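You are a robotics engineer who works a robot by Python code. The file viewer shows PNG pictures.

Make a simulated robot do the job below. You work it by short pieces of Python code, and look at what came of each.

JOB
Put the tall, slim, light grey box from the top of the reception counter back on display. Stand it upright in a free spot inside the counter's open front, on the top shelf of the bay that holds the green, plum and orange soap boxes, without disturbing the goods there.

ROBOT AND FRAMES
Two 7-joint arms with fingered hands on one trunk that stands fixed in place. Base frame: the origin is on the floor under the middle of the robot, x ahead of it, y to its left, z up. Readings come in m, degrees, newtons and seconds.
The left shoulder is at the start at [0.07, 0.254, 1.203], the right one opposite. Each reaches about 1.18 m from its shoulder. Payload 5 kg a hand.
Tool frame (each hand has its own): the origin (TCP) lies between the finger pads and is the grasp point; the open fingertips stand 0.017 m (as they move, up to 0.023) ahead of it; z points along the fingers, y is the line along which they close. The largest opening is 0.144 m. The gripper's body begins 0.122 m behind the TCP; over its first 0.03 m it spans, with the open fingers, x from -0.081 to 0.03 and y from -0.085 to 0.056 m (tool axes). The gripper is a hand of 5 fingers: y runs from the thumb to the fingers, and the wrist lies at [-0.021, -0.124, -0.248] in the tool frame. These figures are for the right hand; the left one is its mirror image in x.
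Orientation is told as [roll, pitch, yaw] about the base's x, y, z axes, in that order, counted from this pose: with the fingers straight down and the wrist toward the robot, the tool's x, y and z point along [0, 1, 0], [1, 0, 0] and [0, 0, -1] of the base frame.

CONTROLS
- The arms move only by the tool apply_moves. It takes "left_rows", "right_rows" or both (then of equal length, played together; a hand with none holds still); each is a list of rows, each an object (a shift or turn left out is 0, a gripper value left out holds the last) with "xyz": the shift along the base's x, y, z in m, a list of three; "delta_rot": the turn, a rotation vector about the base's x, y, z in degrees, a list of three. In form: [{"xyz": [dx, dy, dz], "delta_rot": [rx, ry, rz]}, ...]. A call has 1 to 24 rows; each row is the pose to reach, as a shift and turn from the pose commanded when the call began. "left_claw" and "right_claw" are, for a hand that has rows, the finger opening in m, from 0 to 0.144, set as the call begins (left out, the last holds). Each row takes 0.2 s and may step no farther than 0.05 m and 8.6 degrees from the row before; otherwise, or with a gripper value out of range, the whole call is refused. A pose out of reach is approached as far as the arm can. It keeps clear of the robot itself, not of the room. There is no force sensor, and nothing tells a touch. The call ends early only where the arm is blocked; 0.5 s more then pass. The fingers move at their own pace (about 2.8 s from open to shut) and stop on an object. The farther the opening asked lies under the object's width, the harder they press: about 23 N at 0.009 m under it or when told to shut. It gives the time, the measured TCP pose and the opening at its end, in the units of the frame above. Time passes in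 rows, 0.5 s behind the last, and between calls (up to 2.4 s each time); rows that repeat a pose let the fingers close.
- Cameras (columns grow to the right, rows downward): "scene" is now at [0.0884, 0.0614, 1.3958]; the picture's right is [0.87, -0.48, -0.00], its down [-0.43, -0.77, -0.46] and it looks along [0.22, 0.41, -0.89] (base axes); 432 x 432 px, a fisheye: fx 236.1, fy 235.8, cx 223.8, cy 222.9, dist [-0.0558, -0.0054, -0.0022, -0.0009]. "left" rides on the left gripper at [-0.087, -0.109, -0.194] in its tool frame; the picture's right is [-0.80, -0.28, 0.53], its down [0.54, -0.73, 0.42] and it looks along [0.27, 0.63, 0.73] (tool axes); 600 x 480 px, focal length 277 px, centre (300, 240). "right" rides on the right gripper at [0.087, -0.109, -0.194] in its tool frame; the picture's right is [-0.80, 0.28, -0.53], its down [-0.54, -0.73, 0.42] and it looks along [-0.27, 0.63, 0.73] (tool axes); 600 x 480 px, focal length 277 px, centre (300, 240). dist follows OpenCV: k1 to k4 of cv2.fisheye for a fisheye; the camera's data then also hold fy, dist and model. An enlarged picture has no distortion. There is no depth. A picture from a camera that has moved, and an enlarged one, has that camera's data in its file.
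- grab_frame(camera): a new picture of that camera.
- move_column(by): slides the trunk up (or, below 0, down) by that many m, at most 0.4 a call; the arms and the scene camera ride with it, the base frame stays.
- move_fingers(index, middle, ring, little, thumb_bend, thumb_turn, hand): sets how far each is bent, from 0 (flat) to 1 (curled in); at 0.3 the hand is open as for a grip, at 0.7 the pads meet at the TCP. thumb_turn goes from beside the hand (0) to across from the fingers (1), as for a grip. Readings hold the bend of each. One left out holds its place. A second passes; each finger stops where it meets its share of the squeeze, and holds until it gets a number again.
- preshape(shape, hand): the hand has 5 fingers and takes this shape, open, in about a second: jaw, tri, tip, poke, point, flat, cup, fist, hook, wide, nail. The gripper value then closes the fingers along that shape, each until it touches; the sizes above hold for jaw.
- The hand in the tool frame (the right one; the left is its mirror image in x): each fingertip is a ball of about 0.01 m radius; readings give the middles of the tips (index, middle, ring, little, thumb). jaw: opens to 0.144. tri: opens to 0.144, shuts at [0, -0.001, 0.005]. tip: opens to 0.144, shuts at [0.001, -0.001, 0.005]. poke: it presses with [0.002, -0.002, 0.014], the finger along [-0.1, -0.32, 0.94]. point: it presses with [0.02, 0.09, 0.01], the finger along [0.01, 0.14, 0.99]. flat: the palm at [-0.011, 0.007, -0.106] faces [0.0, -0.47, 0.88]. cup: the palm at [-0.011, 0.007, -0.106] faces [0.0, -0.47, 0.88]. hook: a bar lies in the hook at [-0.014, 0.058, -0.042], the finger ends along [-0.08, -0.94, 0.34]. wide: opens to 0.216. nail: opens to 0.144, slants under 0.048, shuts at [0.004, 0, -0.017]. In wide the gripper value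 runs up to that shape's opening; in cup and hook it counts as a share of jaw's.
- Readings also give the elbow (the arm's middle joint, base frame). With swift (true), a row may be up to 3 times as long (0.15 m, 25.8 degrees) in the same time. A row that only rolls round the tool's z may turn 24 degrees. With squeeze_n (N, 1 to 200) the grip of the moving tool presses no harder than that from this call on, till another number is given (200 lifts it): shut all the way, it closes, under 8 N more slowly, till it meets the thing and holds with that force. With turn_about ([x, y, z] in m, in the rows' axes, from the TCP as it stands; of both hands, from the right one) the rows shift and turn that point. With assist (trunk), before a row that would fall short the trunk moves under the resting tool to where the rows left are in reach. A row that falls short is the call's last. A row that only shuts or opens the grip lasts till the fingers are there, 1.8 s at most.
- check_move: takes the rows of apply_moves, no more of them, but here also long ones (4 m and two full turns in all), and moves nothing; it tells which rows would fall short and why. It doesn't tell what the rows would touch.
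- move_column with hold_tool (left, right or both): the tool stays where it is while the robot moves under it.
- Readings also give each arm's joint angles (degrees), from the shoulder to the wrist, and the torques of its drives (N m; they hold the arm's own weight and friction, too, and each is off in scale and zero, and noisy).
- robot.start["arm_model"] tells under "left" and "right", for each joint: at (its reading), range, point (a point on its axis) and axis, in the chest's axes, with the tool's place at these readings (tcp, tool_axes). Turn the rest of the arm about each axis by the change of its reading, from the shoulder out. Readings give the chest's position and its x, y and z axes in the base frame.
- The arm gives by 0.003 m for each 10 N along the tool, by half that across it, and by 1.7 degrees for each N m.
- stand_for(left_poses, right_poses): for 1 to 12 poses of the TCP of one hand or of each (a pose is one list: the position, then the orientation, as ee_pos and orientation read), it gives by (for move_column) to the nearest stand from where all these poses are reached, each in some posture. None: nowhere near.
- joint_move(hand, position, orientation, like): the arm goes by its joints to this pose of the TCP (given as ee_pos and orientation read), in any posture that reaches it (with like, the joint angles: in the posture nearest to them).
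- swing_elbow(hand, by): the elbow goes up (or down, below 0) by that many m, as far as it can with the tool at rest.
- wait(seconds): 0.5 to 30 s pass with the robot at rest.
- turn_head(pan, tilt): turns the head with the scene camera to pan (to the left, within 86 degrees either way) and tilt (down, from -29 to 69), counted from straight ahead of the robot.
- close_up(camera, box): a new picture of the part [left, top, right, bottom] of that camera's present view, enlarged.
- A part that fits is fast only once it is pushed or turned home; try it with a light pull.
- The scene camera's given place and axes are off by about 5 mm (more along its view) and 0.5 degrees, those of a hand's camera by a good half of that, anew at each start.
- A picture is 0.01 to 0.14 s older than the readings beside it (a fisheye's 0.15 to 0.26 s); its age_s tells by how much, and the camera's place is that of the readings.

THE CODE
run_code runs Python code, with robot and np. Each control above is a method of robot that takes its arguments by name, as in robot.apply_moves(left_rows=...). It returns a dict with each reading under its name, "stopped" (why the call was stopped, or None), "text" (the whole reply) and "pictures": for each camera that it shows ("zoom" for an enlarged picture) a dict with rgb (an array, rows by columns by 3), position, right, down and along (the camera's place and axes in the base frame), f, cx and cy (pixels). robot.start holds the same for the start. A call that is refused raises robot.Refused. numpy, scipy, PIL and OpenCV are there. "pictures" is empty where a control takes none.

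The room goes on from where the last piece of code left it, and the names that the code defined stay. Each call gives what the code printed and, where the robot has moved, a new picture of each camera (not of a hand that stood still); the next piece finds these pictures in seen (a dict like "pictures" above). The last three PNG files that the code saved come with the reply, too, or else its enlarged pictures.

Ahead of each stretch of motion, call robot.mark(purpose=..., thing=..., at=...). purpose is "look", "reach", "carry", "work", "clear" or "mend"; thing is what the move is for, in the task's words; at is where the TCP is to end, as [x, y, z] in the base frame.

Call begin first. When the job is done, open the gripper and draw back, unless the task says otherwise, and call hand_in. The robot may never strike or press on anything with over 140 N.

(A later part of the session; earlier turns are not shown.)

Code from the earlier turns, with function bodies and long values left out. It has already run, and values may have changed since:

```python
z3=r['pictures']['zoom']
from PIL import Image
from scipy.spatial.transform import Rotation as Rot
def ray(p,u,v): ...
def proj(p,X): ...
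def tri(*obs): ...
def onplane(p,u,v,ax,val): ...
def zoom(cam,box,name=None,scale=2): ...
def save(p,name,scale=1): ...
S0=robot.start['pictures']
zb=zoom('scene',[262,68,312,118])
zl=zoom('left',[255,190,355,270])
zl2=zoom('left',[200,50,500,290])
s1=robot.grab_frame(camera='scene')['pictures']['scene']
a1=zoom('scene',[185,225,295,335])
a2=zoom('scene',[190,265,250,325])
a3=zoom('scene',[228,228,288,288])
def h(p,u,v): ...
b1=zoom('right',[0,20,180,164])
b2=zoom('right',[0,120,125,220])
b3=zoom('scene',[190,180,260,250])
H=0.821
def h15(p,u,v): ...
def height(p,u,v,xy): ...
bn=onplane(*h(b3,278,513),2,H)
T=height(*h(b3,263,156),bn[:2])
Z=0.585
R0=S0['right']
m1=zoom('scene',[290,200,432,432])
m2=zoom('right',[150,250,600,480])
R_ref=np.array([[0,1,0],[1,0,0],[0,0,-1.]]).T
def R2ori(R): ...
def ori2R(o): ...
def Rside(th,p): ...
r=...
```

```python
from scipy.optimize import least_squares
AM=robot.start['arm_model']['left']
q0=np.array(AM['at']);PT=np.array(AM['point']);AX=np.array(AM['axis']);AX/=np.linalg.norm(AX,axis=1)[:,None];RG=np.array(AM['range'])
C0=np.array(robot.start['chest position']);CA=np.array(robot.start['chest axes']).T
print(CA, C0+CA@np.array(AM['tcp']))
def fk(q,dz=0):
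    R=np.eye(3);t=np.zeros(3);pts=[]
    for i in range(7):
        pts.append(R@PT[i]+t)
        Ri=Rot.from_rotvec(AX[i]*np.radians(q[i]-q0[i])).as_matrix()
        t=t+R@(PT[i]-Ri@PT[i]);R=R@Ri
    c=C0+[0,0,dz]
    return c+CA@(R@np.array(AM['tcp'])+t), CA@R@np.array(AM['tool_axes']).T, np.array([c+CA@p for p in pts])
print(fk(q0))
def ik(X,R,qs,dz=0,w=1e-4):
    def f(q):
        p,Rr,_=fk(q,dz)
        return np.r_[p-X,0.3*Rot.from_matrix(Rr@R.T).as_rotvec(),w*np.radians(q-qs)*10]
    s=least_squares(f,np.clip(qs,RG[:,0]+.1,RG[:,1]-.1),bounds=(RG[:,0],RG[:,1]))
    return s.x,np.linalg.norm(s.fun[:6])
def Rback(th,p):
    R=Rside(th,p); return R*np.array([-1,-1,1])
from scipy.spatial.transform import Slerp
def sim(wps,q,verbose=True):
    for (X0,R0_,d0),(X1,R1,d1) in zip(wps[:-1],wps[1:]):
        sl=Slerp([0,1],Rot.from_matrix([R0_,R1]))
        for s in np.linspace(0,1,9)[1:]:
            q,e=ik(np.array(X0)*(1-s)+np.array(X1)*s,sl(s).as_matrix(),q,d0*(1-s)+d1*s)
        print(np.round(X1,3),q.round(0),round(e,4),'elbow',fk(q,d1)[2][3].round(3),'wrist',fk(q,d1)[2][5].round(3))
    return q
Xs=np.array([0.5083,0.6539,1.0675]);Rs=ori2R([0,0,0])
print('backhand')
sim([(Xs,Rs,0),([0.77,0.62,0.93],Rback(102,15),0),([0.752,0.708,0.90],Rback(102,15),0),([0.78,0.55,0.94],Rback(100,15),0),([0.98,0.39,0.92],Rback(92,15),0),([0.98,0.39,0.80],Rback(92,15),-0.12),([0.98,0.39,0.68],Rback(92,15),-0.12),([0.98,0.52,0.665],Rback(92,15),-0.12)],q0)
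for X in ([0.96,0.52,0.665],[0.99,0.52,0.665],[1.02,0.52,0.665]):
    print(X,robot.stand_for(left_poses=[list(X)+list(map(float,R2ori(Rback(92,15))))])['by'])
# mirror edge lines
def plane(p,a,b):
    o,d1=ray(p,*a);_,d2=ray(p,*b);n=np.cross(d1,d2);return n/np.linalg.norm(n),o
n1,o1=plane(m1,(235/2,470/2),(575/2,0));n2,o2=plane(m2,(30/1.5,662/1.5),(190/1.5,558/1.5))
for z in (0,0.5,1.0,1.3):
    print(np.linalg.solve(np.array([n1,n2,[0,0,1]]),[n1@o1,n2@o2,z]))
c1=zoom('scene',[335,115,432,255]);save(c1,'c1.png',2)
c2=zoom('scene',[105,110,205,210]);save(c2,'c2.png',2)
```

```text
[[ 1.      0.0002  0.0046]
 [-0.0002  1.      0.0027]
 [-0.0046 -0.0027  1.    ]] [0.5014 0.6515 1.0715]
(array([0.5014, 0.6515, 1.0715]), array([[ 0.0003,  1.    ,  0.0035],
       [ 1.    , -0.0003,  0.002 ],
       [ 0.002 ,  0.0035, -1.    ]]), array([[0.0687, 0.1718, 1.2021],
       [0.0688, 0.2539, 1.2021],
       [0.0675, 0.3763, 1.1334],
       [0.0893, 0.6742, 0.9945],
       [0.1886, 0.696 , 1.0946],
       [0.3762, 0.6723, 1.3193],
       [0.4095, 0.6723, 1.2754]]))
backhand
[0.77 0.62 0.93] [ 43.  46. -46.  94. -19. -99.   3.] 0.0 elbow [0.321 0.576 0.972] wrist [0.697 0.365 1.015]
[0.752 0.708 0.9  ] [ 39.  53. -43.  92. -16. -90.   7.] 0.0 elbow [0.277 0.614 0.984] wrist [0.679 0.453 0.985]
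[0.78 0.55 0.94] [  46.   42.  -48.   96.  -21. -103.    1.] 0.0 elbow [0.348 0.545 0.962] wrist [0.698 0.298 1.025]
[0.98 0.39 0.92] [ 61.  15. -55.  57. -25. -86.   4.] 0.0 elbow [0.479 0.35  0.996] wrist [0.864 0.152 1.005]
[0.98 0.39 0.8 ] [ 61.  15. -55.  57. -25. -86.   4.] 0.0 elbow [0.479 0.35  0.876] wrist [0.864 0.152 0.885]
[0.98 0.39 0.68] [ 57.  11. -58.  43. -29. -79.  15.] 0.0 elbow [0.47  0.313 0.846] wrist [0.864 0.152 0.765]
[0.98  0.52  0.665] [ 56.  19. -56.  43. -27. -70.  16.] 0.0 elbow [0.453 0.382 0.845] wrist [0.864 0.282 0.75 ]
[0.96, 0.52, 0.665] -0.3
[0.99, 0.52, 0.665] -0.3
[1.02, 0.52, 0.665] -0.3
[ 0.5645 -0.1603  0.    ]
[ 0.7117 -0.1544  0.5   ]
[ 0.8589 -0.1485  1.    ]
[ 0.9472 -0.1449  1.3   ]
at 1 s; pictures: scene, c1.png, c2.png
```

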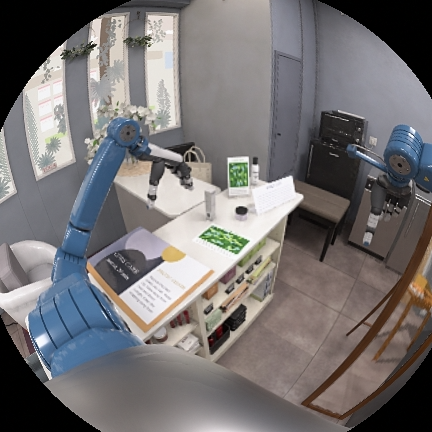

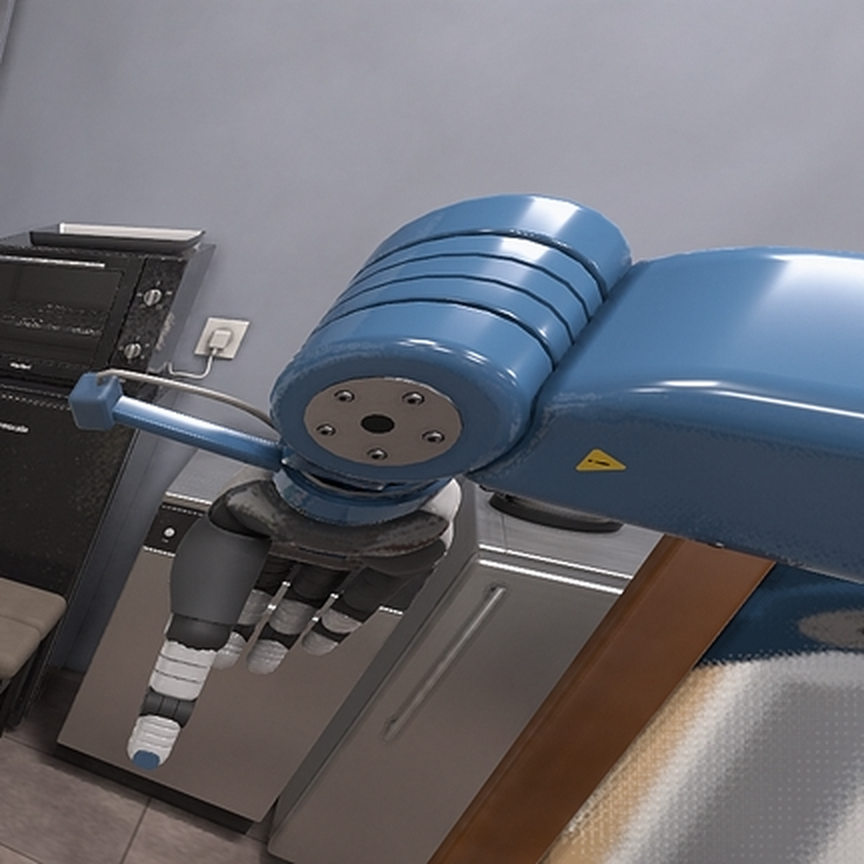

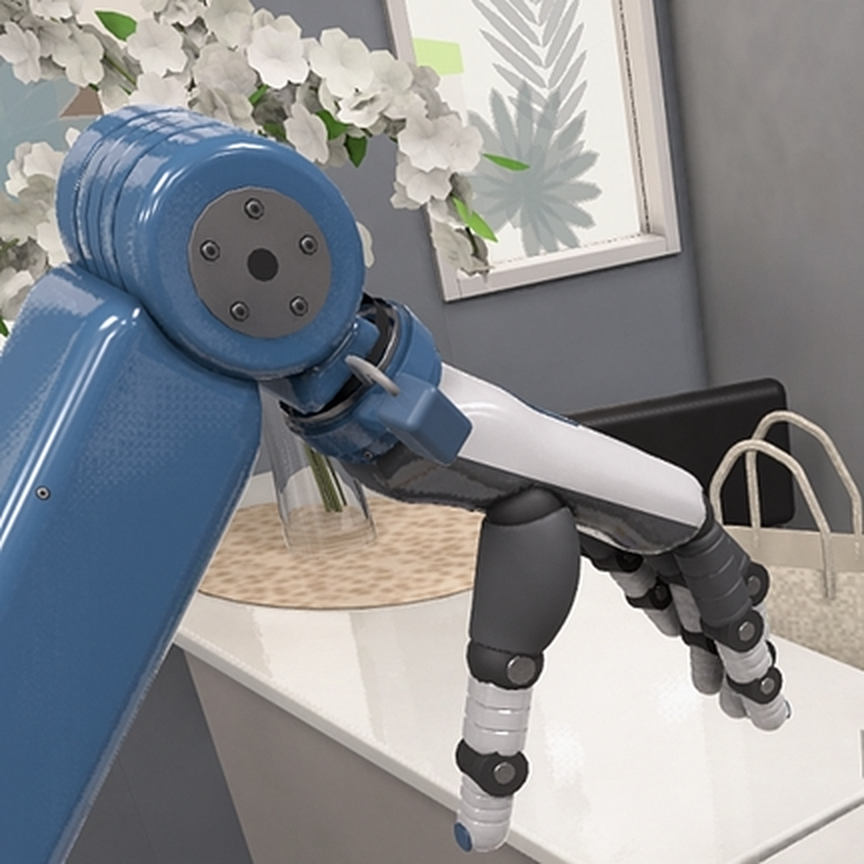

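```python
def rel(X,R,X0,R0):
    return {'xyz':[float(v) for v in np.array(X)-X0],'delta_rot':[float(v) for v in np.degrees(Rot.from_matrix(R@R0.T).as_rotvec())]}
for dz in (0.0,0.1,0.15,0.2,0.25):
  for xx in (0.96,1.0):
    wps=[([0.77,0.62,0.93],Rback(102,15)),([0.752,0.708,0.90],Rback(102,15)),([0.78,0.55,0.94],Rback(100,15)),([xx,0.39,0.92],Rback(92,15)),([xx,0.39,0.68+dz],Rback(92,15)),([xx,0.52,0.665+dz],Rback(92,15))]
    r=robot.check_move(left_rows=[rel(X,R,Xs,Rs) for X,R in wps])
    print(dz,xx,r['text'])
print(r)
```

```text
0.0 0.96 every row is in reach
left fingertips at the last pose, as now bent (base frame): [[1.039, 0.525, 0.656], [1.039, 0.532, 0.68], [1.04, 0.532, 0.704], [1.038, 0.513, 0.732], [0.875, 0.519, 0.666]]
0.0 1.0 left hand would fall short: row 5, 6 (row 5: the arm is stretched; short by 0.053 m and 0.0 degrees; the last pose is in reach with the trunk moved by -0.1 m; with assist the robot looks for a place from which the rows are in reach)
left fingertips at the last pose, as now bent (base frame): [[1.079, 0.525, 0.656], [1.079, 0.532, 0.68], [1.08, 0.532, 0.704], [1.078, 0.513, 0.732], [0.915, 0.519, 0.666]]
0.1 0.96 every row is in reach
left fingertips at the last pose, as now bent (base frame): [[1.039, 0.525, 0.756], [1.039, 0.532, 0.78], [1.04, 0.532, 0.804], [1.038, 0.513, 0.832], [0.875, 0.519, 0.766]]
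0.1 1.0 every row is in reach
left fingertips at the last pose, as now bent (base frame): [[1.079, 0.525, 0.756], [1.079, 0.532, 0.78], [1.08, 0.532, 0.804], [1.078, 0.513, 0.832], [0.915, 0.519, 0.766]]
0.15 0.96 every row is in reach
left fingertips at the last pose, as now bent (base frame): [[1.039, 0.525, 0.806], [1.039, 0.532, 0.83], [1.04, 0.532, 0.854], [1.038, 0.513, 0.882], [0.875, 0.519, 0.816]]
0.15 1.0 every row is in reach
left fingertips at the last pose, as now bent (base frame): [[1.079, 0.525, 0.806], [1.079, 0.532, 0.83], [1.08, 0.532, 0.854], [1.078, 0.513, 0.882], [0.915, 0.519, 0.816]]
0.2 0.96 every row is in reach
left fingertips at the last pose, as now bent (base frame): [[1.039, 0.525, 0.856], [1.039, 0.532, 0.88], [1.04, 0.532, 0.904], [1.038, 0.513, 0.932], [0.875, 0.519, 0.866]]
0.2 1.0 every row is in reach
left fingertips at the last pose, as now bent (base frame): [[1.079, 0.525, 0.856], [1.079, 0.532, 0.88], [1.08, 0.532, 0.904], [1.078, 0.513, 0.932], [0.915, 0.519, 0.866]]
0.25 0.96 every row is in reach
left fingertips at the last pose, as now bent (base frame): [[1.039, 0.525, 0.906], [1.039, 0.532, 0.93], [1.04, 0.532, 0.954], [1.038, 0.513, 0.982], [0.875, 0.519, 0.916]]
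0.25 1.0 every row is in reach
left fingertips at the last pose, as now bent (base frame): [[1.079, 0.525, 0.906], [1.079, 0.532, 0.93], [1.08, 0.532, 0.954], [1.078, 0.513, 0.982], [0.915, 0.519, 0.916]]
{'stopped': None, 'text': 'every row is in reach\nleft fingertips at the last pose, as now bent (base frame): [[1.079, 0.525, 0.906], [1.079, 0.532, 0.93], [1.08, 0.532, 0.954], [1.078, 0.513, 0.982], [0.915, 0.519, 0.916]]', 'every row is in reach': '', 'left fingertips at the last pose, as now bent (base frame)': [[1.079, 0.525, 0.906], [1.079, 0.532, 0.93], [1.08, 0.532, 0.954], [1.078, 0.513, 0.982], [0.915, 0.519, 0.916]], 'pictures': {}}
at 1 s; pictures: scene
```

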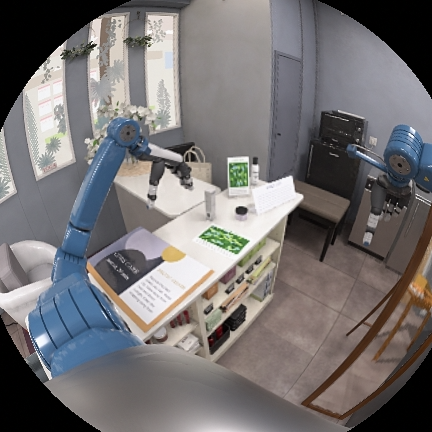

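```python
from scipy.interpolate import CubicSpline
from scipy.spatial.transform import RotationSpline
cmd={'X':np.array([0.5083,0.6538,1.0679]),'R':ori2R([0,0.05,0])}
def path(wps,vmax=0.035,wmax=7.0,ease=True,n=None):
    Xw=np.array([cmd['X']]+[np.array(w[0],float) for w in wps]);Rw=Rot.from_matrix([cmd['R']]+[w[1] for w in wps])
    d=np.array([max(np.linalg.norm(Xw[i+1]-Xw[i])/vmax,np.degrees((Rw[i+1]*Rw[i].inv()).magnitude())/wmax,1e-3) for i in range(len(wps))])
    s=np.r_[0,np.cumsum(d)]
    from scipy.interpolate import PchipInterpolator
    cs=PchipInterpolator(s,Xw) if len(wps)>1 else (lambda t:Xw[0]+(Xw[1]-Xw[0])*t/s[-1])
    sl=Slerp(s,Rw)
    if n is None: n=int(np.ceil(s[-1]))+(2 if ease else 0)
    w=np.ones(n)
    if ease and n>=4: w[0]=w[-1]=0.35; w[1]=w[-2]=0.75
    t=np.cumsum(w)/w.sum()*s[-1]; t[-1]=s[-1]; t=np.minimum(t,s[-1])
    return [(np.array(cs(a)),sl(a).as_matrix()) for a in t]
def show(r):
    for k in ('stopped','time_s','left_ee_pos','left_orientation','left_finger_gap','left_bend','left_fingertips','left_joint angles','left_joint torques','left_elbow','right_ee_pos','chest position'): print(k,r.get(k))
def go(P,**kw):
    rows=[rel(X,R,cmd['X'],cmd['R']) for X,R in P]
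    r=robot.apply_moves(left_rows=rows,**kw)
    cmd['X'],cmd['R']=P[-1][0].copy(),P[-1][1].copy()
    show(r);print('cmd',cmd['X'],R2ori(cmd['R']))
    return r
Rg=Rback(102,15)
Rmid=Slerp([0,1],Rot.from_matrix([cmd['R'],Rg]))(0.62).as_matrix()
P=path([([0.675,0.60,0.995],Rmid)])
print(len(P))
robot.mark(purpose='reach',thing='tall slim light grey box',at=[0.753,0.703,0.90])
r=go(P,left_claw=0.085)
L1=robot.grab_frame(camera='left')['pictures']['left']
```

```text
9
stopped None
time_s 5.0
left_ee_pos [0.6722, 0.5998, 0.9947]
left_orientation [46.5, 2.1, 7.6]
left_finger_gap 0.0844
left_bend [0.47, 0.46, 0.46, 0.46, 0.47, 1.0]
left_fingertips [[-0.0071, 0.0519, 0.0054], [0.0146, 0.0531, 0.0059], [0.0384, 0.0523, -0.0001], [0.0599, 0.0573, -0.0175], [0.001, -0.0545, 0.0042]]
left_joint angles [40.2, 62.5, -30.5, 117.4, 18.7, -104.4, 12.8]
left_joint torques [34.69, 10.87, 15.4, 8.82, -1.99, 0.81, 0.57]
left_elbow [0.2445, 0.6627, 1.0447]
right_ee_pos [0.7205, 0.0622, 1.1104]
chest position [0.0069, 0.0021, 1.2044]
cmd [0.675 0.6   0.995] [46.5203  1.9353  7.5504]
at 5 s; pictures: scene, left
```

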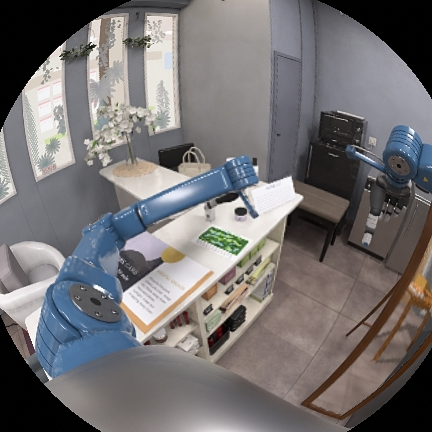

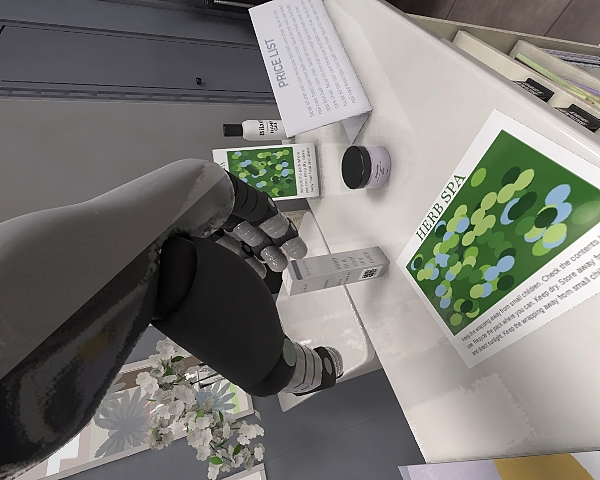

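```python
d1=zoom('left',[275,215,415,327]);save(d1,'d1.png',1.5)
d2=zoom('left',[380,0,600,176]);save(d2,'d2.png',1.5)
print({a:b for a,b in d1.items() if a!='rgb'})
```

```text
{'position': array([0.5935, 0.3868, 1.0689]), 'right': array([-0.2967, -0.1999, -0.9338]), 'down': array([-0.8045,  0.5792,  0.1317]), 'along': array([ 0.5146,  0.7903, -0.3326]), 'f': 1188.3, 'cx': 107.1, 'cy': 107.1, 'age_s': 0.038}
at 5 s; pictures: d1.png, d2.png
```

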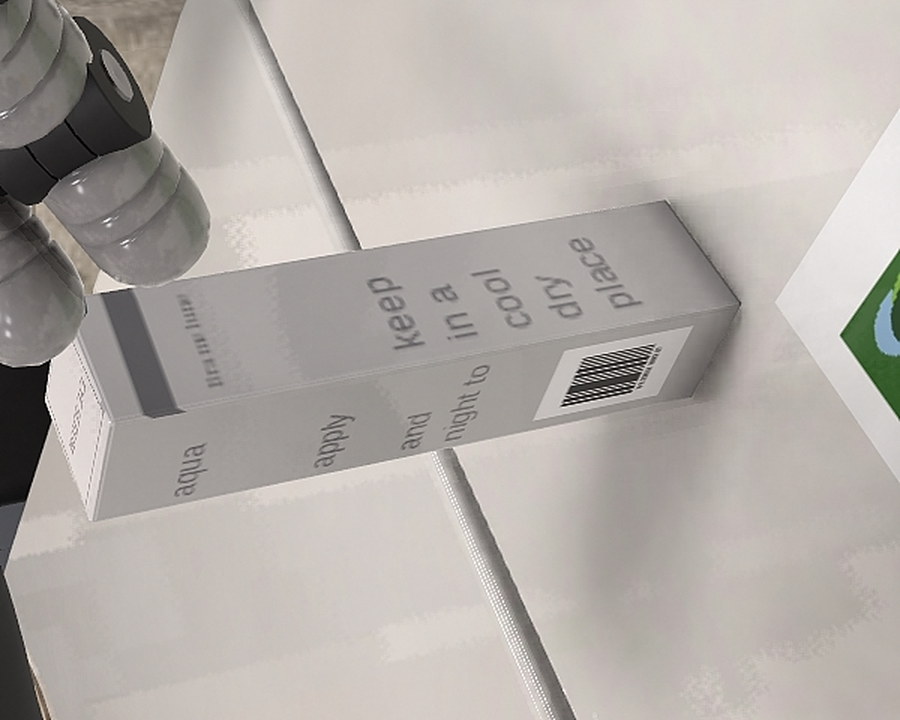

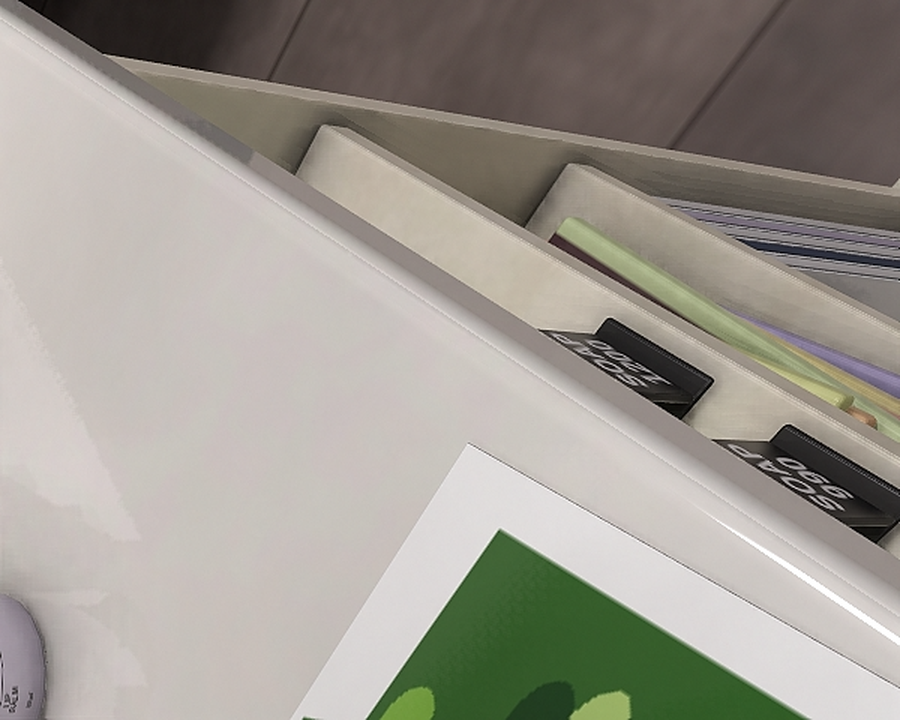

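```python
print('bn',tri(h15(d1,740,303),(zl,382,336)))
print('bl',tri(h15(d1,693,397),(zl,311,398)))
print('fl',tri(h15(d1,776,303),(zl,413,331)))
print('fl3',tri(h15(d2,469,443),(zl2,418,250)))
print('tn',tri(h15(d1,109,420),h(b3,263,156)))
print('tl',tri(h15(d1,92,520),h(b3,184,137)))
print('shelf cor',tri(h15(d2,325,125),h15(b2,705,236),h(a3,720,213)))
print('tag r',tri(h15(d2,611,318),h15(b2,282,540),h(a3,478,447)))
def corners(b):
    x,y,z,a,w,dp,hh=b; a=np.radians(a);ex=np.array([np.cos(a),np.sin(a),0]);ey=np.array([-np.sin(a),np.cos(a),0]);c=np.array([x,y,z])
    o={}
    for k,(i,j) in dict(n=(-1,-1),l=(-1,1),r=(1,-1),f=(1,1)).items():
        o['b'+k]=c+i*w/2*ex+j*dp/2*ey; o['t'+k]=o['b'+k]+[0,0,hh]
    return o
OBS=[('bn',h15(d1,740,303)),('bl',h15(d1,693,397)),('br',h15(d1,667,200)),('tn',h15(d1,109,420)),('tl',h15(d1,92,520)),('tf',h15(d1,48,399)),('bn',(zl,382,336)),('bl',(zl,311,398))]
def fit(OBS):
    def f(b):
        c=corners(b);return np.concatenate([(proj(p,c[k])-[u,v])/p['f']*1000 for k,(p,u,v) in OBS])
    s=least_squares(f,[0.752,0.708,0.821,12,0.032,0.032,0.15],x_scale=[.001,.001,.001,1,.001,.001,.001]);print(s.x,s.fun.round(1));return s.x
B=fit(OBS)
```

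```text
bn (array([0.7343, 0.695 , 0.8183]), [0.0009, 0.0009])
bl (array([0.728 , 0.7271, 0.8183]), [0.0003, 0.0003])
fl (array([0.7279, 0.6841, 0.8189]), [0.0006, 0.0006])
fl3 (array([0.7568, 0.4758, 0.8185]), [0.0007, 0.0007])
tn (array([0.7321, 0.6833, 0.9745]), [0.0027, 0.0027])
tl (array([0.7254, 0.7147, 0.9739]), [0.0023, 0.0023])
shelf cor (array([1.0894, 0.5061, 0.5695]), [0.0054, 0.0014, 0.0067])
tag r (array([0.9068, 0.503 , 0.5735]), [0.0047, 0.001, 0.0057])
[ 0.7483  0.7147  0.8178 11.4063  0.0332  0.0327  0.1505] [ 1.6 -0.7  0.3 -1.2 -0.4 -0.   1.1  1.5  0.2  0.7 -0.8  0.5 -1.7 -1.9
 -0.8 -0.9]
at 5 s; pictures: none, as the robot has not moved
```

```python
print('jar top',height(*h(b3,635,370),[0.848,0.607]))
TH=101.4;PIT=18
Rg=Rback(TH,PIT);fw=np.array([np.cos(np.radians(TH)),np.sin(np.radians(TH)),0])
G=np.array([B[0],B[1],B[2]+0.07])-0.006*fw
pre=G-0.075*fw+[0,0,0.03]
print(G,pre)
P=path([([0.735,0.605,0.955],Slerp([0,1],Rot.from_matrix([cmd['R'],Rg]))(0.65).as_matrix()),(pre,Rg)],vmax=0.03,wmax=6)
print(len(P))
r=go(P)
e1=zoom('left',[215,150,465,350]);save(e1,'e1.png',1.5)
print({a:b for a,b in e1.items() if a!='rgb'})
for k,v in corners(B).items(): print(k,proj(e1,v)*1.5)
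```

```text
jar top [0.8482 0.6067 0.8693]
[0.7495 0.7088 0.8878] [0.7643 0.6353 0.9178]
7
stopped None
time_s 6.8
left_ee_pos [0.7613, 0.6348, 0.9191]
left_orientation [71.8, 0.1, 11.4]
left_finger_gap 0.0844
left_bend [0.47, 0.46, 0.46, 0.46, 0.47, 1.0]
left_fingertips [[-0.0071, 0.0519, 0.0054], [0.0146, 0.0531, 0.0059], [0.0384, 0.0523, -0.0001], [0.0599, 0.0573, -0.0175], [0.001, -0.0545, 0.0042]]
left_joint angles [45.1, 51.4, -49.8, 96.9, -12.1, -98.7, 8.2]
left_joint torques [42.77, 8.38, 15.58, 10.96, -2.37, 0.25, 0.64]
left_elbow [0.3086, 0.5994, 0.9985]
right_ee_pos [0.7204, 0.0621, 1.1105]
chest position [0.008, 0.003, 1.2034]
cmd [0.7643 0.6353 0.9178] [72.   0.  11.4]
{'position': array([0.6962, 0.4049, 0.8968]), 'right': array([-0.3337,  0.1972, -0.9218]), 'down': array([-0.8235,  0.4151,  0.3869]), 'along': array([0.4589, 0.8882, 0.0239]), 'f': 665.4, 'cx': 204.0, 'cy': 216.0, 'age_s': 0.044}
bn [732.3199 534.7887]
tn [228.049  741.3932]
bl [724.2658 578.981 ]
tl [262.5701 767.6568]
br [669.9112 438.4417]
tr [201.4824 631.831 ]
bf [667.3547 487.4509]
tf [235.8852 665.0491]
at 7 s; pictures: scene, left, e1.png
```

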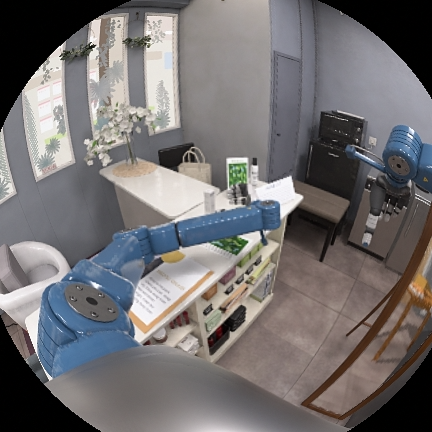

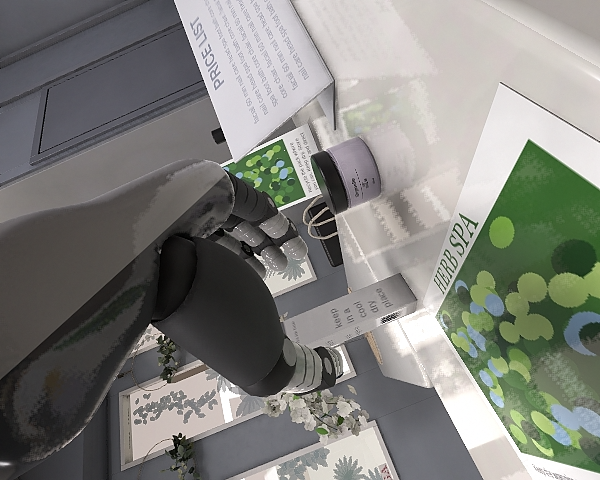

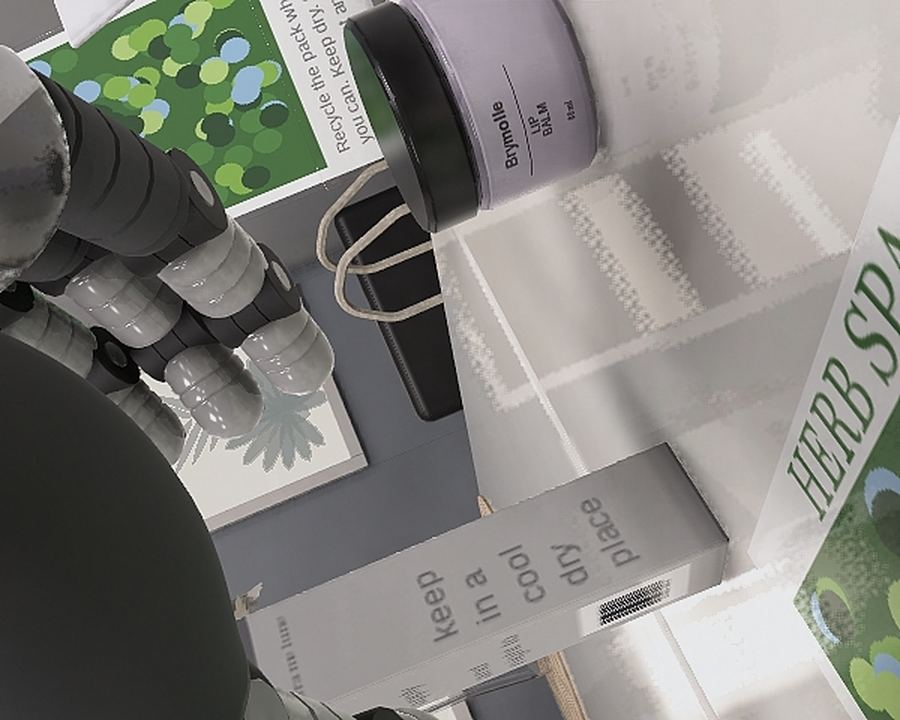

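```python
Xm=np.array(r['left_ee_pos']);Rm=ori2R(r['left_orientation'])
for t in r['left_fingertips']: print(proj(e1,Xm+Rm@np.array(t))*1.5)
print('cam in tool',Rm.T@(e1['position']-Xm),Rm.T@e1['right'],Rm.T@e1['down'],Rm.T@e1['along'])
OBS2=OBS+[('bn',h15(e1,730,540)),('br',h15(e1,667,443)),('bl',h15(e1,721,584))]
B2=fit(OBS2)
import PIL.ImageDraw as ID
e2=zoom('left',[210,200,360,420])
im=Image.fromarray(e2['rgb']).resize((1200,960),Image.LANCZOS);dr=ID.Draw(im)
for t in r['left_fingertips']:
    X=Xm+Rm@np.array(t);u,v=proj(e2,X)*2;rad=2*e2['f']*0.01/((X-e2['position'])@e2['along']);dr.ellipse([u-rad,v-rad,u+rad,v+rad],outline='red')
im.save('e2.png')
```

```text
[293.8234 365.4784]
[231.4595 404.7548]
[153.0766 443.9284]
[ 49.4018 448.3718]
[404.5096 775.9863]
cam in tool [-0.0877 -0.1092 -0.1948] [-0.7952 -0.2865  0.5344] [ 0.5443 -0.7259  0.4207] [0.2674 0.6254 0.7331]
[ 0.7473  0.7132  0.8195 10.9915  0.033   0.0328  0.1493] [ 1.   0.2 -0.8 -0.4 -0.8  0.4  1.4  2.4  0.2  1.4 -0.7  0.8 -0.5 -3.1
 -0.  -2.1 -0.2 -0.4  0.5 -0.6  0.5 -1. ]
at 7 s; pictures: e2.png
```

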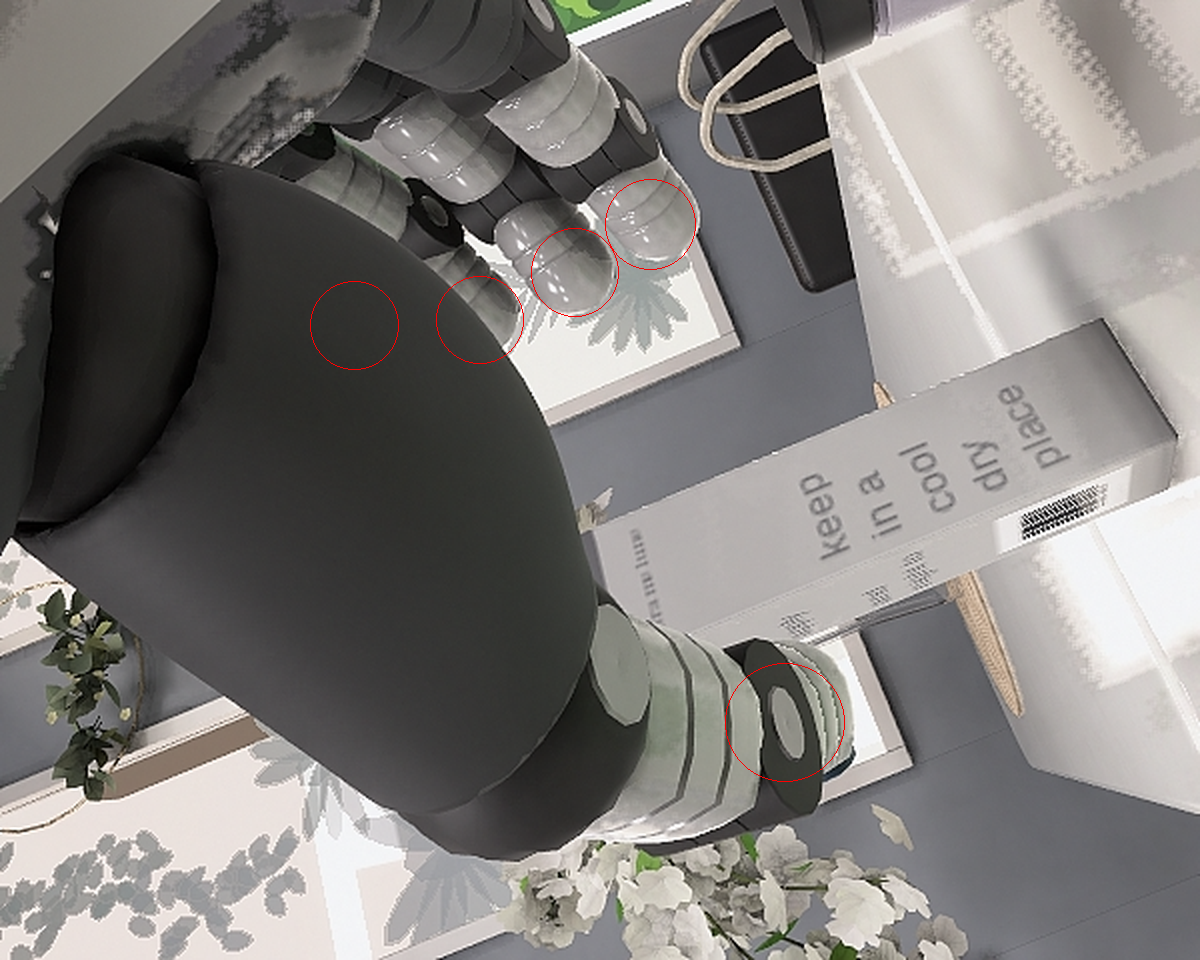

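```python
off=np.array([-0.003,-0.0004,0.0008])
TH=101.2;Rg=Rback(TH,PIT);fw=np.array([np.cos(np.radians(TH)),np.sin(np.radians(TH)),0])
G=np.array([B2[0],B2[1],B2[2]+0.07])-0.006*fw
P=path([(G-off,Rg)],vmax=0.022)
r=go(P,left_claw=0.062)
print('G',G)
def overlay(p,name,r,box=None,sc=1.5,extra=()):
    Xm=np.array(r['left_ee_pos']);Rm=ori2R(r['left_orientation'])
    im=Image.fromarray(p['rgb']);im=im.resize((int(im.width*sc),int(im.height*sc)),Image.LANCZOS);dr=ID.Draw(im)
    if box is not None:
        for k,X in box.items():
            u,v=proj(p,X)*sc;dr.ellipse([u-3,v-3,u+3,v+3],outline='red')
    for X in extra:
        u,v=proj(p,X)*sc;dr.ellipse([u-3,v-3,u+3,v+3],outline='blue')
    im.save(name)
f1=zoom('left',[215,170,440,350]);overlay(f1,'f1.png',r,corners(B2))
```

```text
stopped None
time_s 8.6
left_ee_pos [0.75, 0.7073, 0.8896]
left_orientation [71.7, 0.2, 11.3]
left_finger_gap 0.0626
left_bend [0.53, 0.53, 0.53, 0.53, 0.53, 1.0]
left_fingertips [[-0.0078, 0.0413, 0.0059], [0.015, 0.0411, 0.0063], [0.0392, 0.041, 0.0007], [0.0591, 0.0446, -0.0175], [0.0, -0.0433, 0.0048]]
left_joint angles [41.4, 56.9, -48.7, 94.2, -10.0, -90.8, 11.9]
left_joint torques [40.18, 11.88, 15.51, 10.25, -2.57, 0.08, 0.63]
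left_elbow [0.2729, 0.6298, 1.0118]
right_ee_pos [0.7205, 0.0622, 1.1104]
chest position [0.0075, 0.0023, 1.2027]
cmd [0.7515 0.7077 0.8887] [72.  -0.  11.2]
G [0.7485 0.7073 0.8895]
at 9 s; pictures: scene, left, f1.png
```

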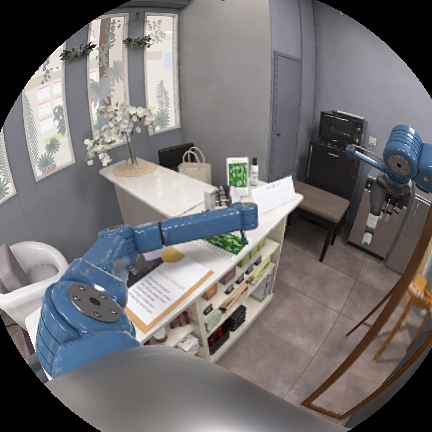

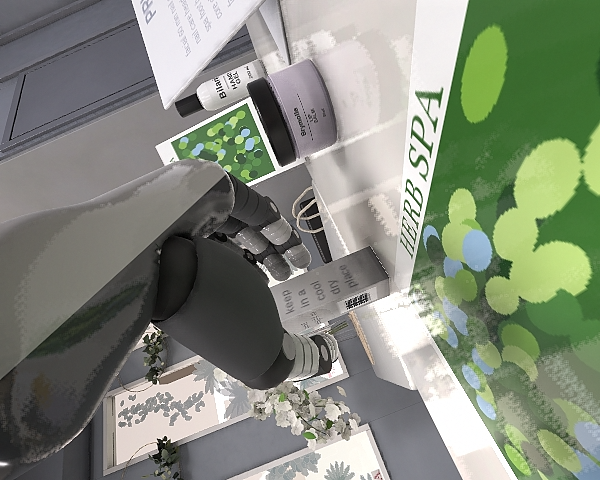

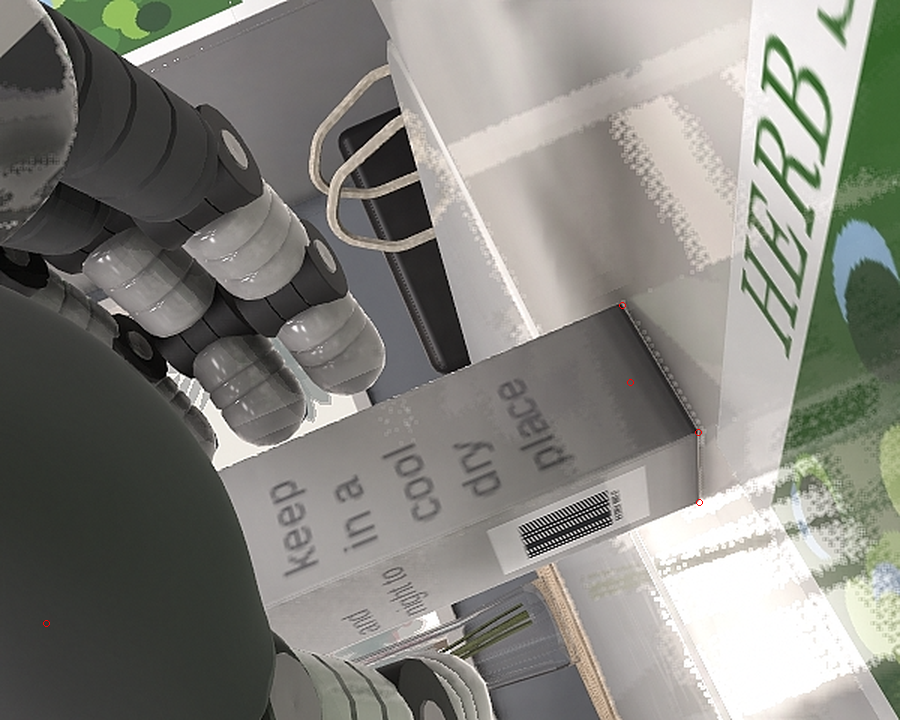

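```python
r=go([(cmd['X'],cmd['R'])],left_claw=0.0,squeeze_n=9)
f2=zoom('left',[215,170,440,350]);overlay(f2,'f2.png',r,corners(B2))
```

```text
stopped None
time_s 10.3
left_ee_pos [0.75, 0.7072, 0.8899]
left_orientation [71.7, 0.2, 11.3]
left_finger_gap 0.0291
left_bend [0.62, 0.62, 0.63, 0.65, 0.61, 1.0]
left_fingertips [[-0.008, 0.0238, 0.0054], [0.0149, 0.0242, 0.0059], [0.0387, 0.022, 0.0012], [0.06, 0.0215, -0.0169], [-0.0008, -0.0278, 0.0044]]
left_joint angles [41.4, 56.9, -48.7, 94.2, -10.0, -90.8, 11.8]
left_joint torques [40.64, 10.97, 14.99, 10.18, -2.19, 0.11, 0.62]
left_elbow [0.2722, 0.6332, 1.0108]
right_ee_pos [0.7204, 0.0623, 1.1104]
chest position [0.0074, 0.0023, 1.2027]
cmd [0.7515 0.7077 0.8887] [72.  -0.  11.2]
at 10 s; pictures: scene, left, f2.png
```

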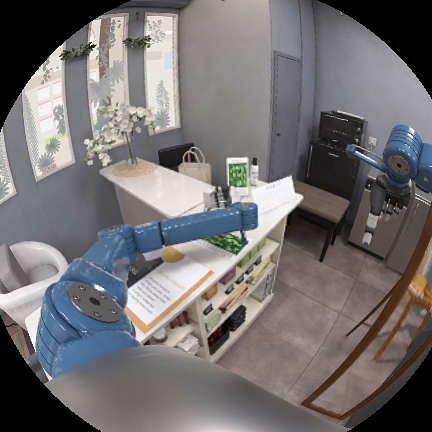

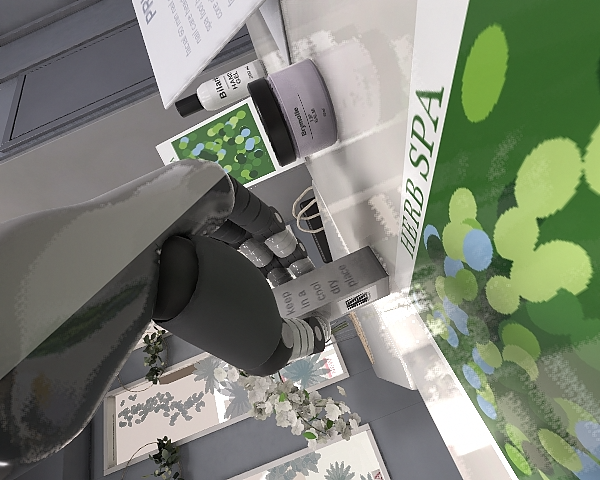

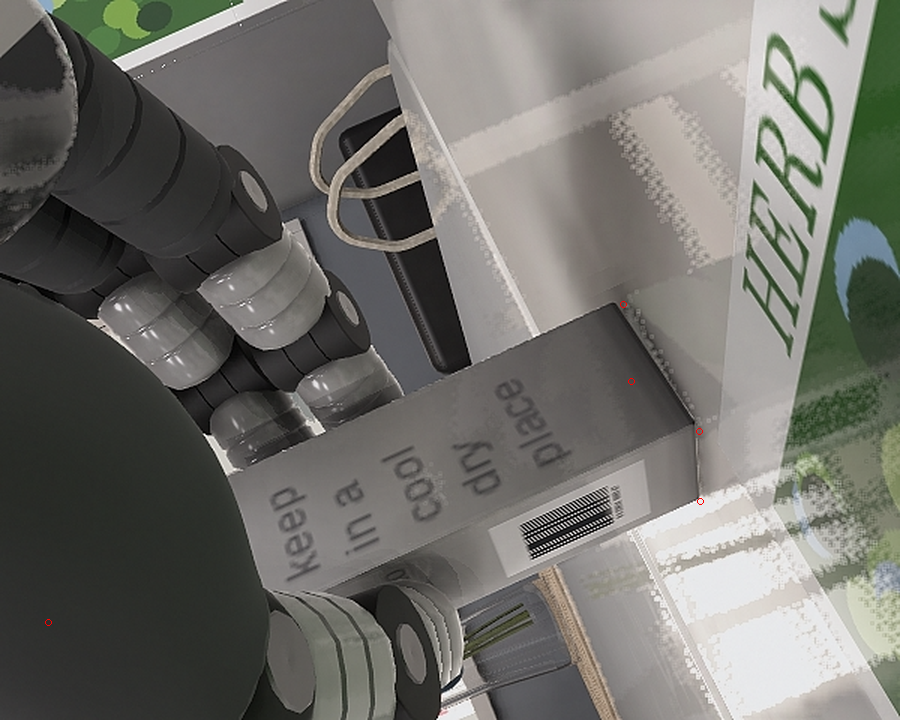

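```python
Xg=np.array(r['left_ee_pos']);Rgm=ori2R(r['left_orientation'])
Rp=Rback(92.4,PIT)
robot.mark(purpose='carry',thing='tall slim light grey box',at=[0.975,0.515,0.655])
wps=[([0.7525,0.700,0.915],Rg),([0.765,0.62,0.935],Rback(100.5,PIT)),([0.80,0.51,0.935],Rback(98,PIT)),([0.885,0.425,0.925],Rback(95,PIT)),([0.955,0.402,0.895],Rback(93,PIT)),([0.975,0.40,0.85],Rp)]
P=path(wps,vmax=0.032)
print(len(P));print(np.array([p[0] for p in P]))
c=robot.check_move(left_rows=[rel(X,R,cmd['X'],cmd['R']) for X,R in P]);print(c['text'])
if c['text'].startswith('every row'):
    r=go(P)
    g1=zoom('left',[215,170,440,350]);save(g1,'g1.png',1.5)
    g0=robot.grab_frame(camera='left')['pictures']['left'];rg1=r
```

```text
17
[[0.7517 0.7056 0.9013]
 [0.753  0.6966 0.9179]
 [0.7567 0.6695 0.9286]
 [0.7623 0.6343 0.9344]
 [0.7687 0.603  0.935 ]
 [0.7766 0.5718 0.935 ]
 [0.7865 0.5412 0.935 ]
 [0.7983 0.5133 0.935 ]
 [0.8142 0.4876 0.9344]
 [0.8357 0.4626 0.9323]
 [0.8602 0.4408 0.929 ]
 [0.8854 0.4248 0.9249]
 [0.9145 0.4129 0.917 ]
 [0.9438 0.4042 0.9036]
 [0.9626 0.4011 0.8847]
 [0.972  0.4001 0.862 ]
 [0.975  0.4    0.85  ]]
every row is in reach
left fingertips at the last pose, as now bent (base frame): [[0.997, 0.404, 0.841], [0.996, 0.411, 0.863], [0.994, 0.413, 0.888], [0.995, 0.403, 0.914], [0.946, 0.402, 0.85]]
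stopped None
time_s 14.3
left_ee_pos [0.9722, 0.3981, 0.8519]
left_orientation [72.1, 0.1, 2.5]
left_finger_gap 0.0283
left_bend [0.63, 0.63, 0.64, 0.66, 0.62, 1.0]
left_fingertips [[-0.0093, 0.022, 0.0049], [0.0159, 0.023, 0.0054], [0.0387, 0.0224, 0.0002], [0.0615, 0.0208, -0.017], [-0.0008, -0.0278, 0.0044]]
left_joint angles [59.1, 17.6, -60.3, 56.8, -20.6, -85.6, 11.7]
left_joint torques [59.31, -1.21, 8.37, 13.61, -2.54, -0.02, 0.48]
left_elbow [0.4699, 0.3641, 0.9828]
right_ee_pos [0.7202, 0.0618, 1.1107]
chest position [0.0085, 0.0013, 1.2033]
cmd [0.975 0.4   0.85 ] [72.   0.   2.4]
at 14 s; pictures: scene, left, g1.png
```

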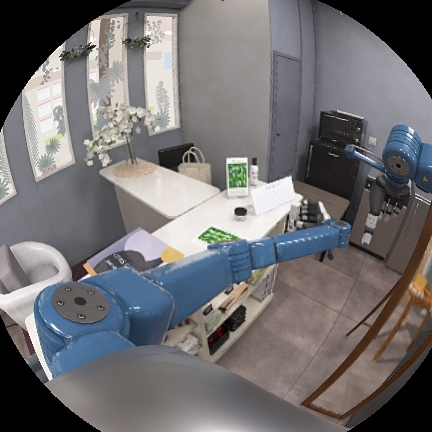

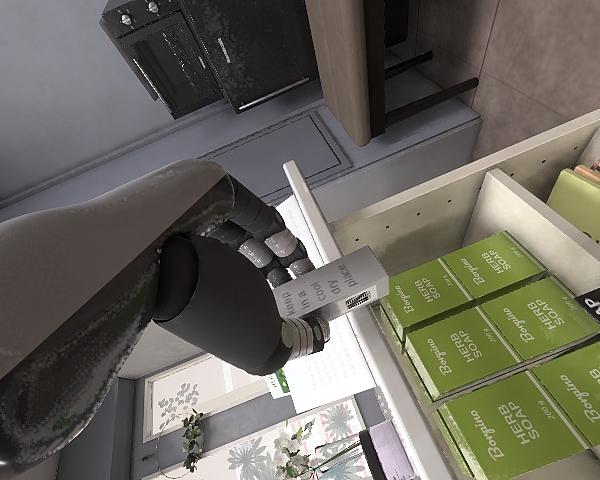

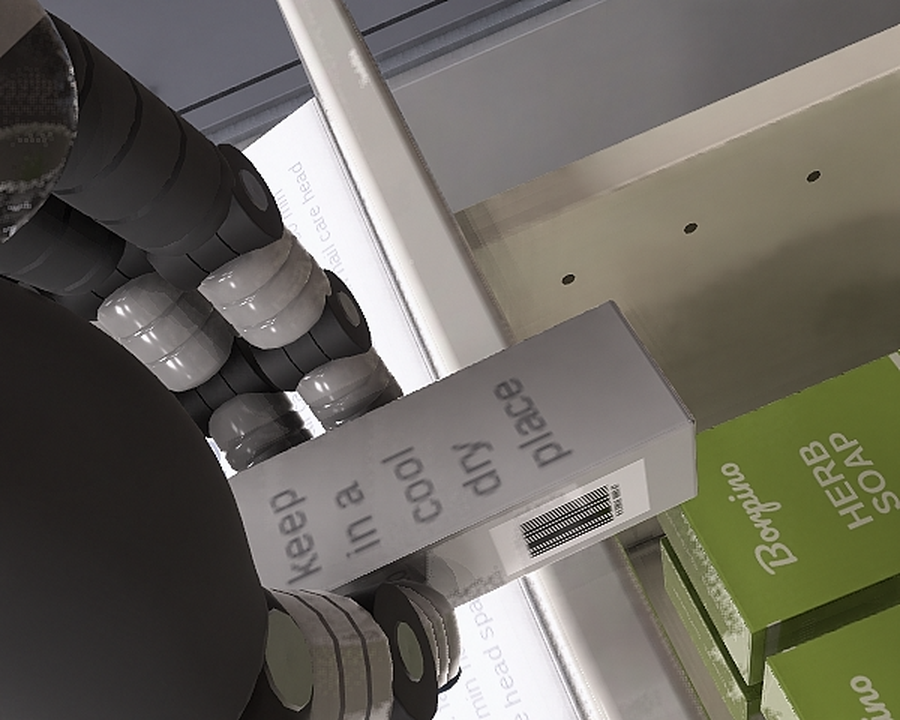

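```python
q=np.array(r['left_joint angles']);p_,R_,pts=fk(q);print(p_,pts[3],r['left_elbow'])
dX=np.array(r['left_ee_pos'])-p_
for dz in (-0.03,-0.05,-0.07,-0.09,-0.12):
    print(dz)
    qq=sim([(p_,R_,0),(p_+[0,0,dz],R_,dz),(np.array([0.975,0.40,0.668])-dX,Rp,dz),(np.array([0.975,0.515,0.655])-dX,Rp,dz)],q)
    e=fk(qq,dz)[2][3];print('   elbow to edge',np.hypot(0.44-e[1],e[2]-0.82))
g2=zoom('left',[400,130,600,370]);save(g2,'g2.png',2)
g3=zoom('scene',[190,205,310,325]);save(g3,'g3.png',2)
```

```text
[0.9652 0.3979 0.8562] [0.4685 0.3662 0.9834] [0.4699, 0.3641, 0.9828]
-0.03
[0.965 0.398 0.826] [ 59.  18. -60.  57. -21. -86.  12.] 0.0 elbow [0.468 0.366 0.953] wrist [0.85  0.163 0.923]
[0.968 0.4   0.672] [ 56.   8. -64.  31. -25. -72.  26.] 0.0 elbow [0.467 0.284 0.926] wrist [0.853 0.165 0.769]
[0.968 0.515 0.659] [ 56.  14. -63.  29. -25. -64.  27.] 0.0 elbow [0.459 0.34  0.926] wrist [0.853 0.28  0.756]
   elbow to edge 0.1459210617482523
-0.05
[0.965 0.398 0.806] [ 59.  18. -60.  57. -21. -86.  12.] 0.0 elbow [0.468 0.366 0.933] wrist [0.85  0.163 0.903]
[0.968 0.4   0.672] [ 56.  10. -63.  36. -25. -74.  24.] 0.0 elbow [0.465 0.302 0.906] wrist [0.853 0.165 0.769]
[0.968 0.515 0.659] [ 56.  17. -63.  35. -24. -66.  25.] 0.0 elbow [0.455 0.359 0.907] wrist [0.853 0.28  0.756]
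   elbow to edge 0.11854459535789612
-0.07
[0.965 0.398 0.786] [ 59.  18. -60.  57. -21. -86.  12.] 0.0 elbow [0.468 0.366 0.913] wrist [0.85  0.163 0.883]
[0.968 0.4   0.672] [ 56.  11. -63.  40. -24. -76.  22.] 0.0 elbow [0.465 0.316 0.888] wrist [0.853 0.165 0.769]
[0.968 0.515 0.659] [ 56.  19. -62.  40. -23. -69.  22.] 0.0 elbow [0.452 0.375 0.889] wrist [0.853 0.28  0.756]
   elbow to edge 0.09536650087657872
-0.09
[0.965 0.398 0.766] [ 59.  18. -60.  57. -21. -86.  12.] 0.0 elbow [0.468 0.366 0.893] wrist [0.85  0.163 0.863]
[0.968 0.4   0.672] [ 57.  13. -62.  44. -23. -78.  20.] 0.0 elbow [0.465 0.328 0.872] wrist [0.853 0.165 0.769]
[0.968 0.515 0.659] [ 56.  20. -61.  44. -22. -71.  20.] 0.0 elbow [0.45  0.387 0.873] wrist [0.853 0.28  0.756]
   elbow to edge 0.07477039675114118
-0.12
[0.965 0.398 0.736] [ 59.  18. -60.  57. -21. -86.  12.] 0.0 elbow [0.468 0.366 0.863] wrist [0.85  0.163 0.833]
[0.968 0.4   0.672] [ 57.  15. -62.  49. -22. -81.  17.] 0.0 elbow [0.466 0.342 0.848] wrist [0.853 0.165 0.769]
[0.968 0.515 0.659] [ 56.  22. -60.  48. -21. -73.  17.] 0.0 elbow [0.448 0.403 0.849] wrist [0.853 0.28  0.756]
   elbow to edge 0.04753474964772939
at 14 s; pictures: g2.png, g3.png
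```

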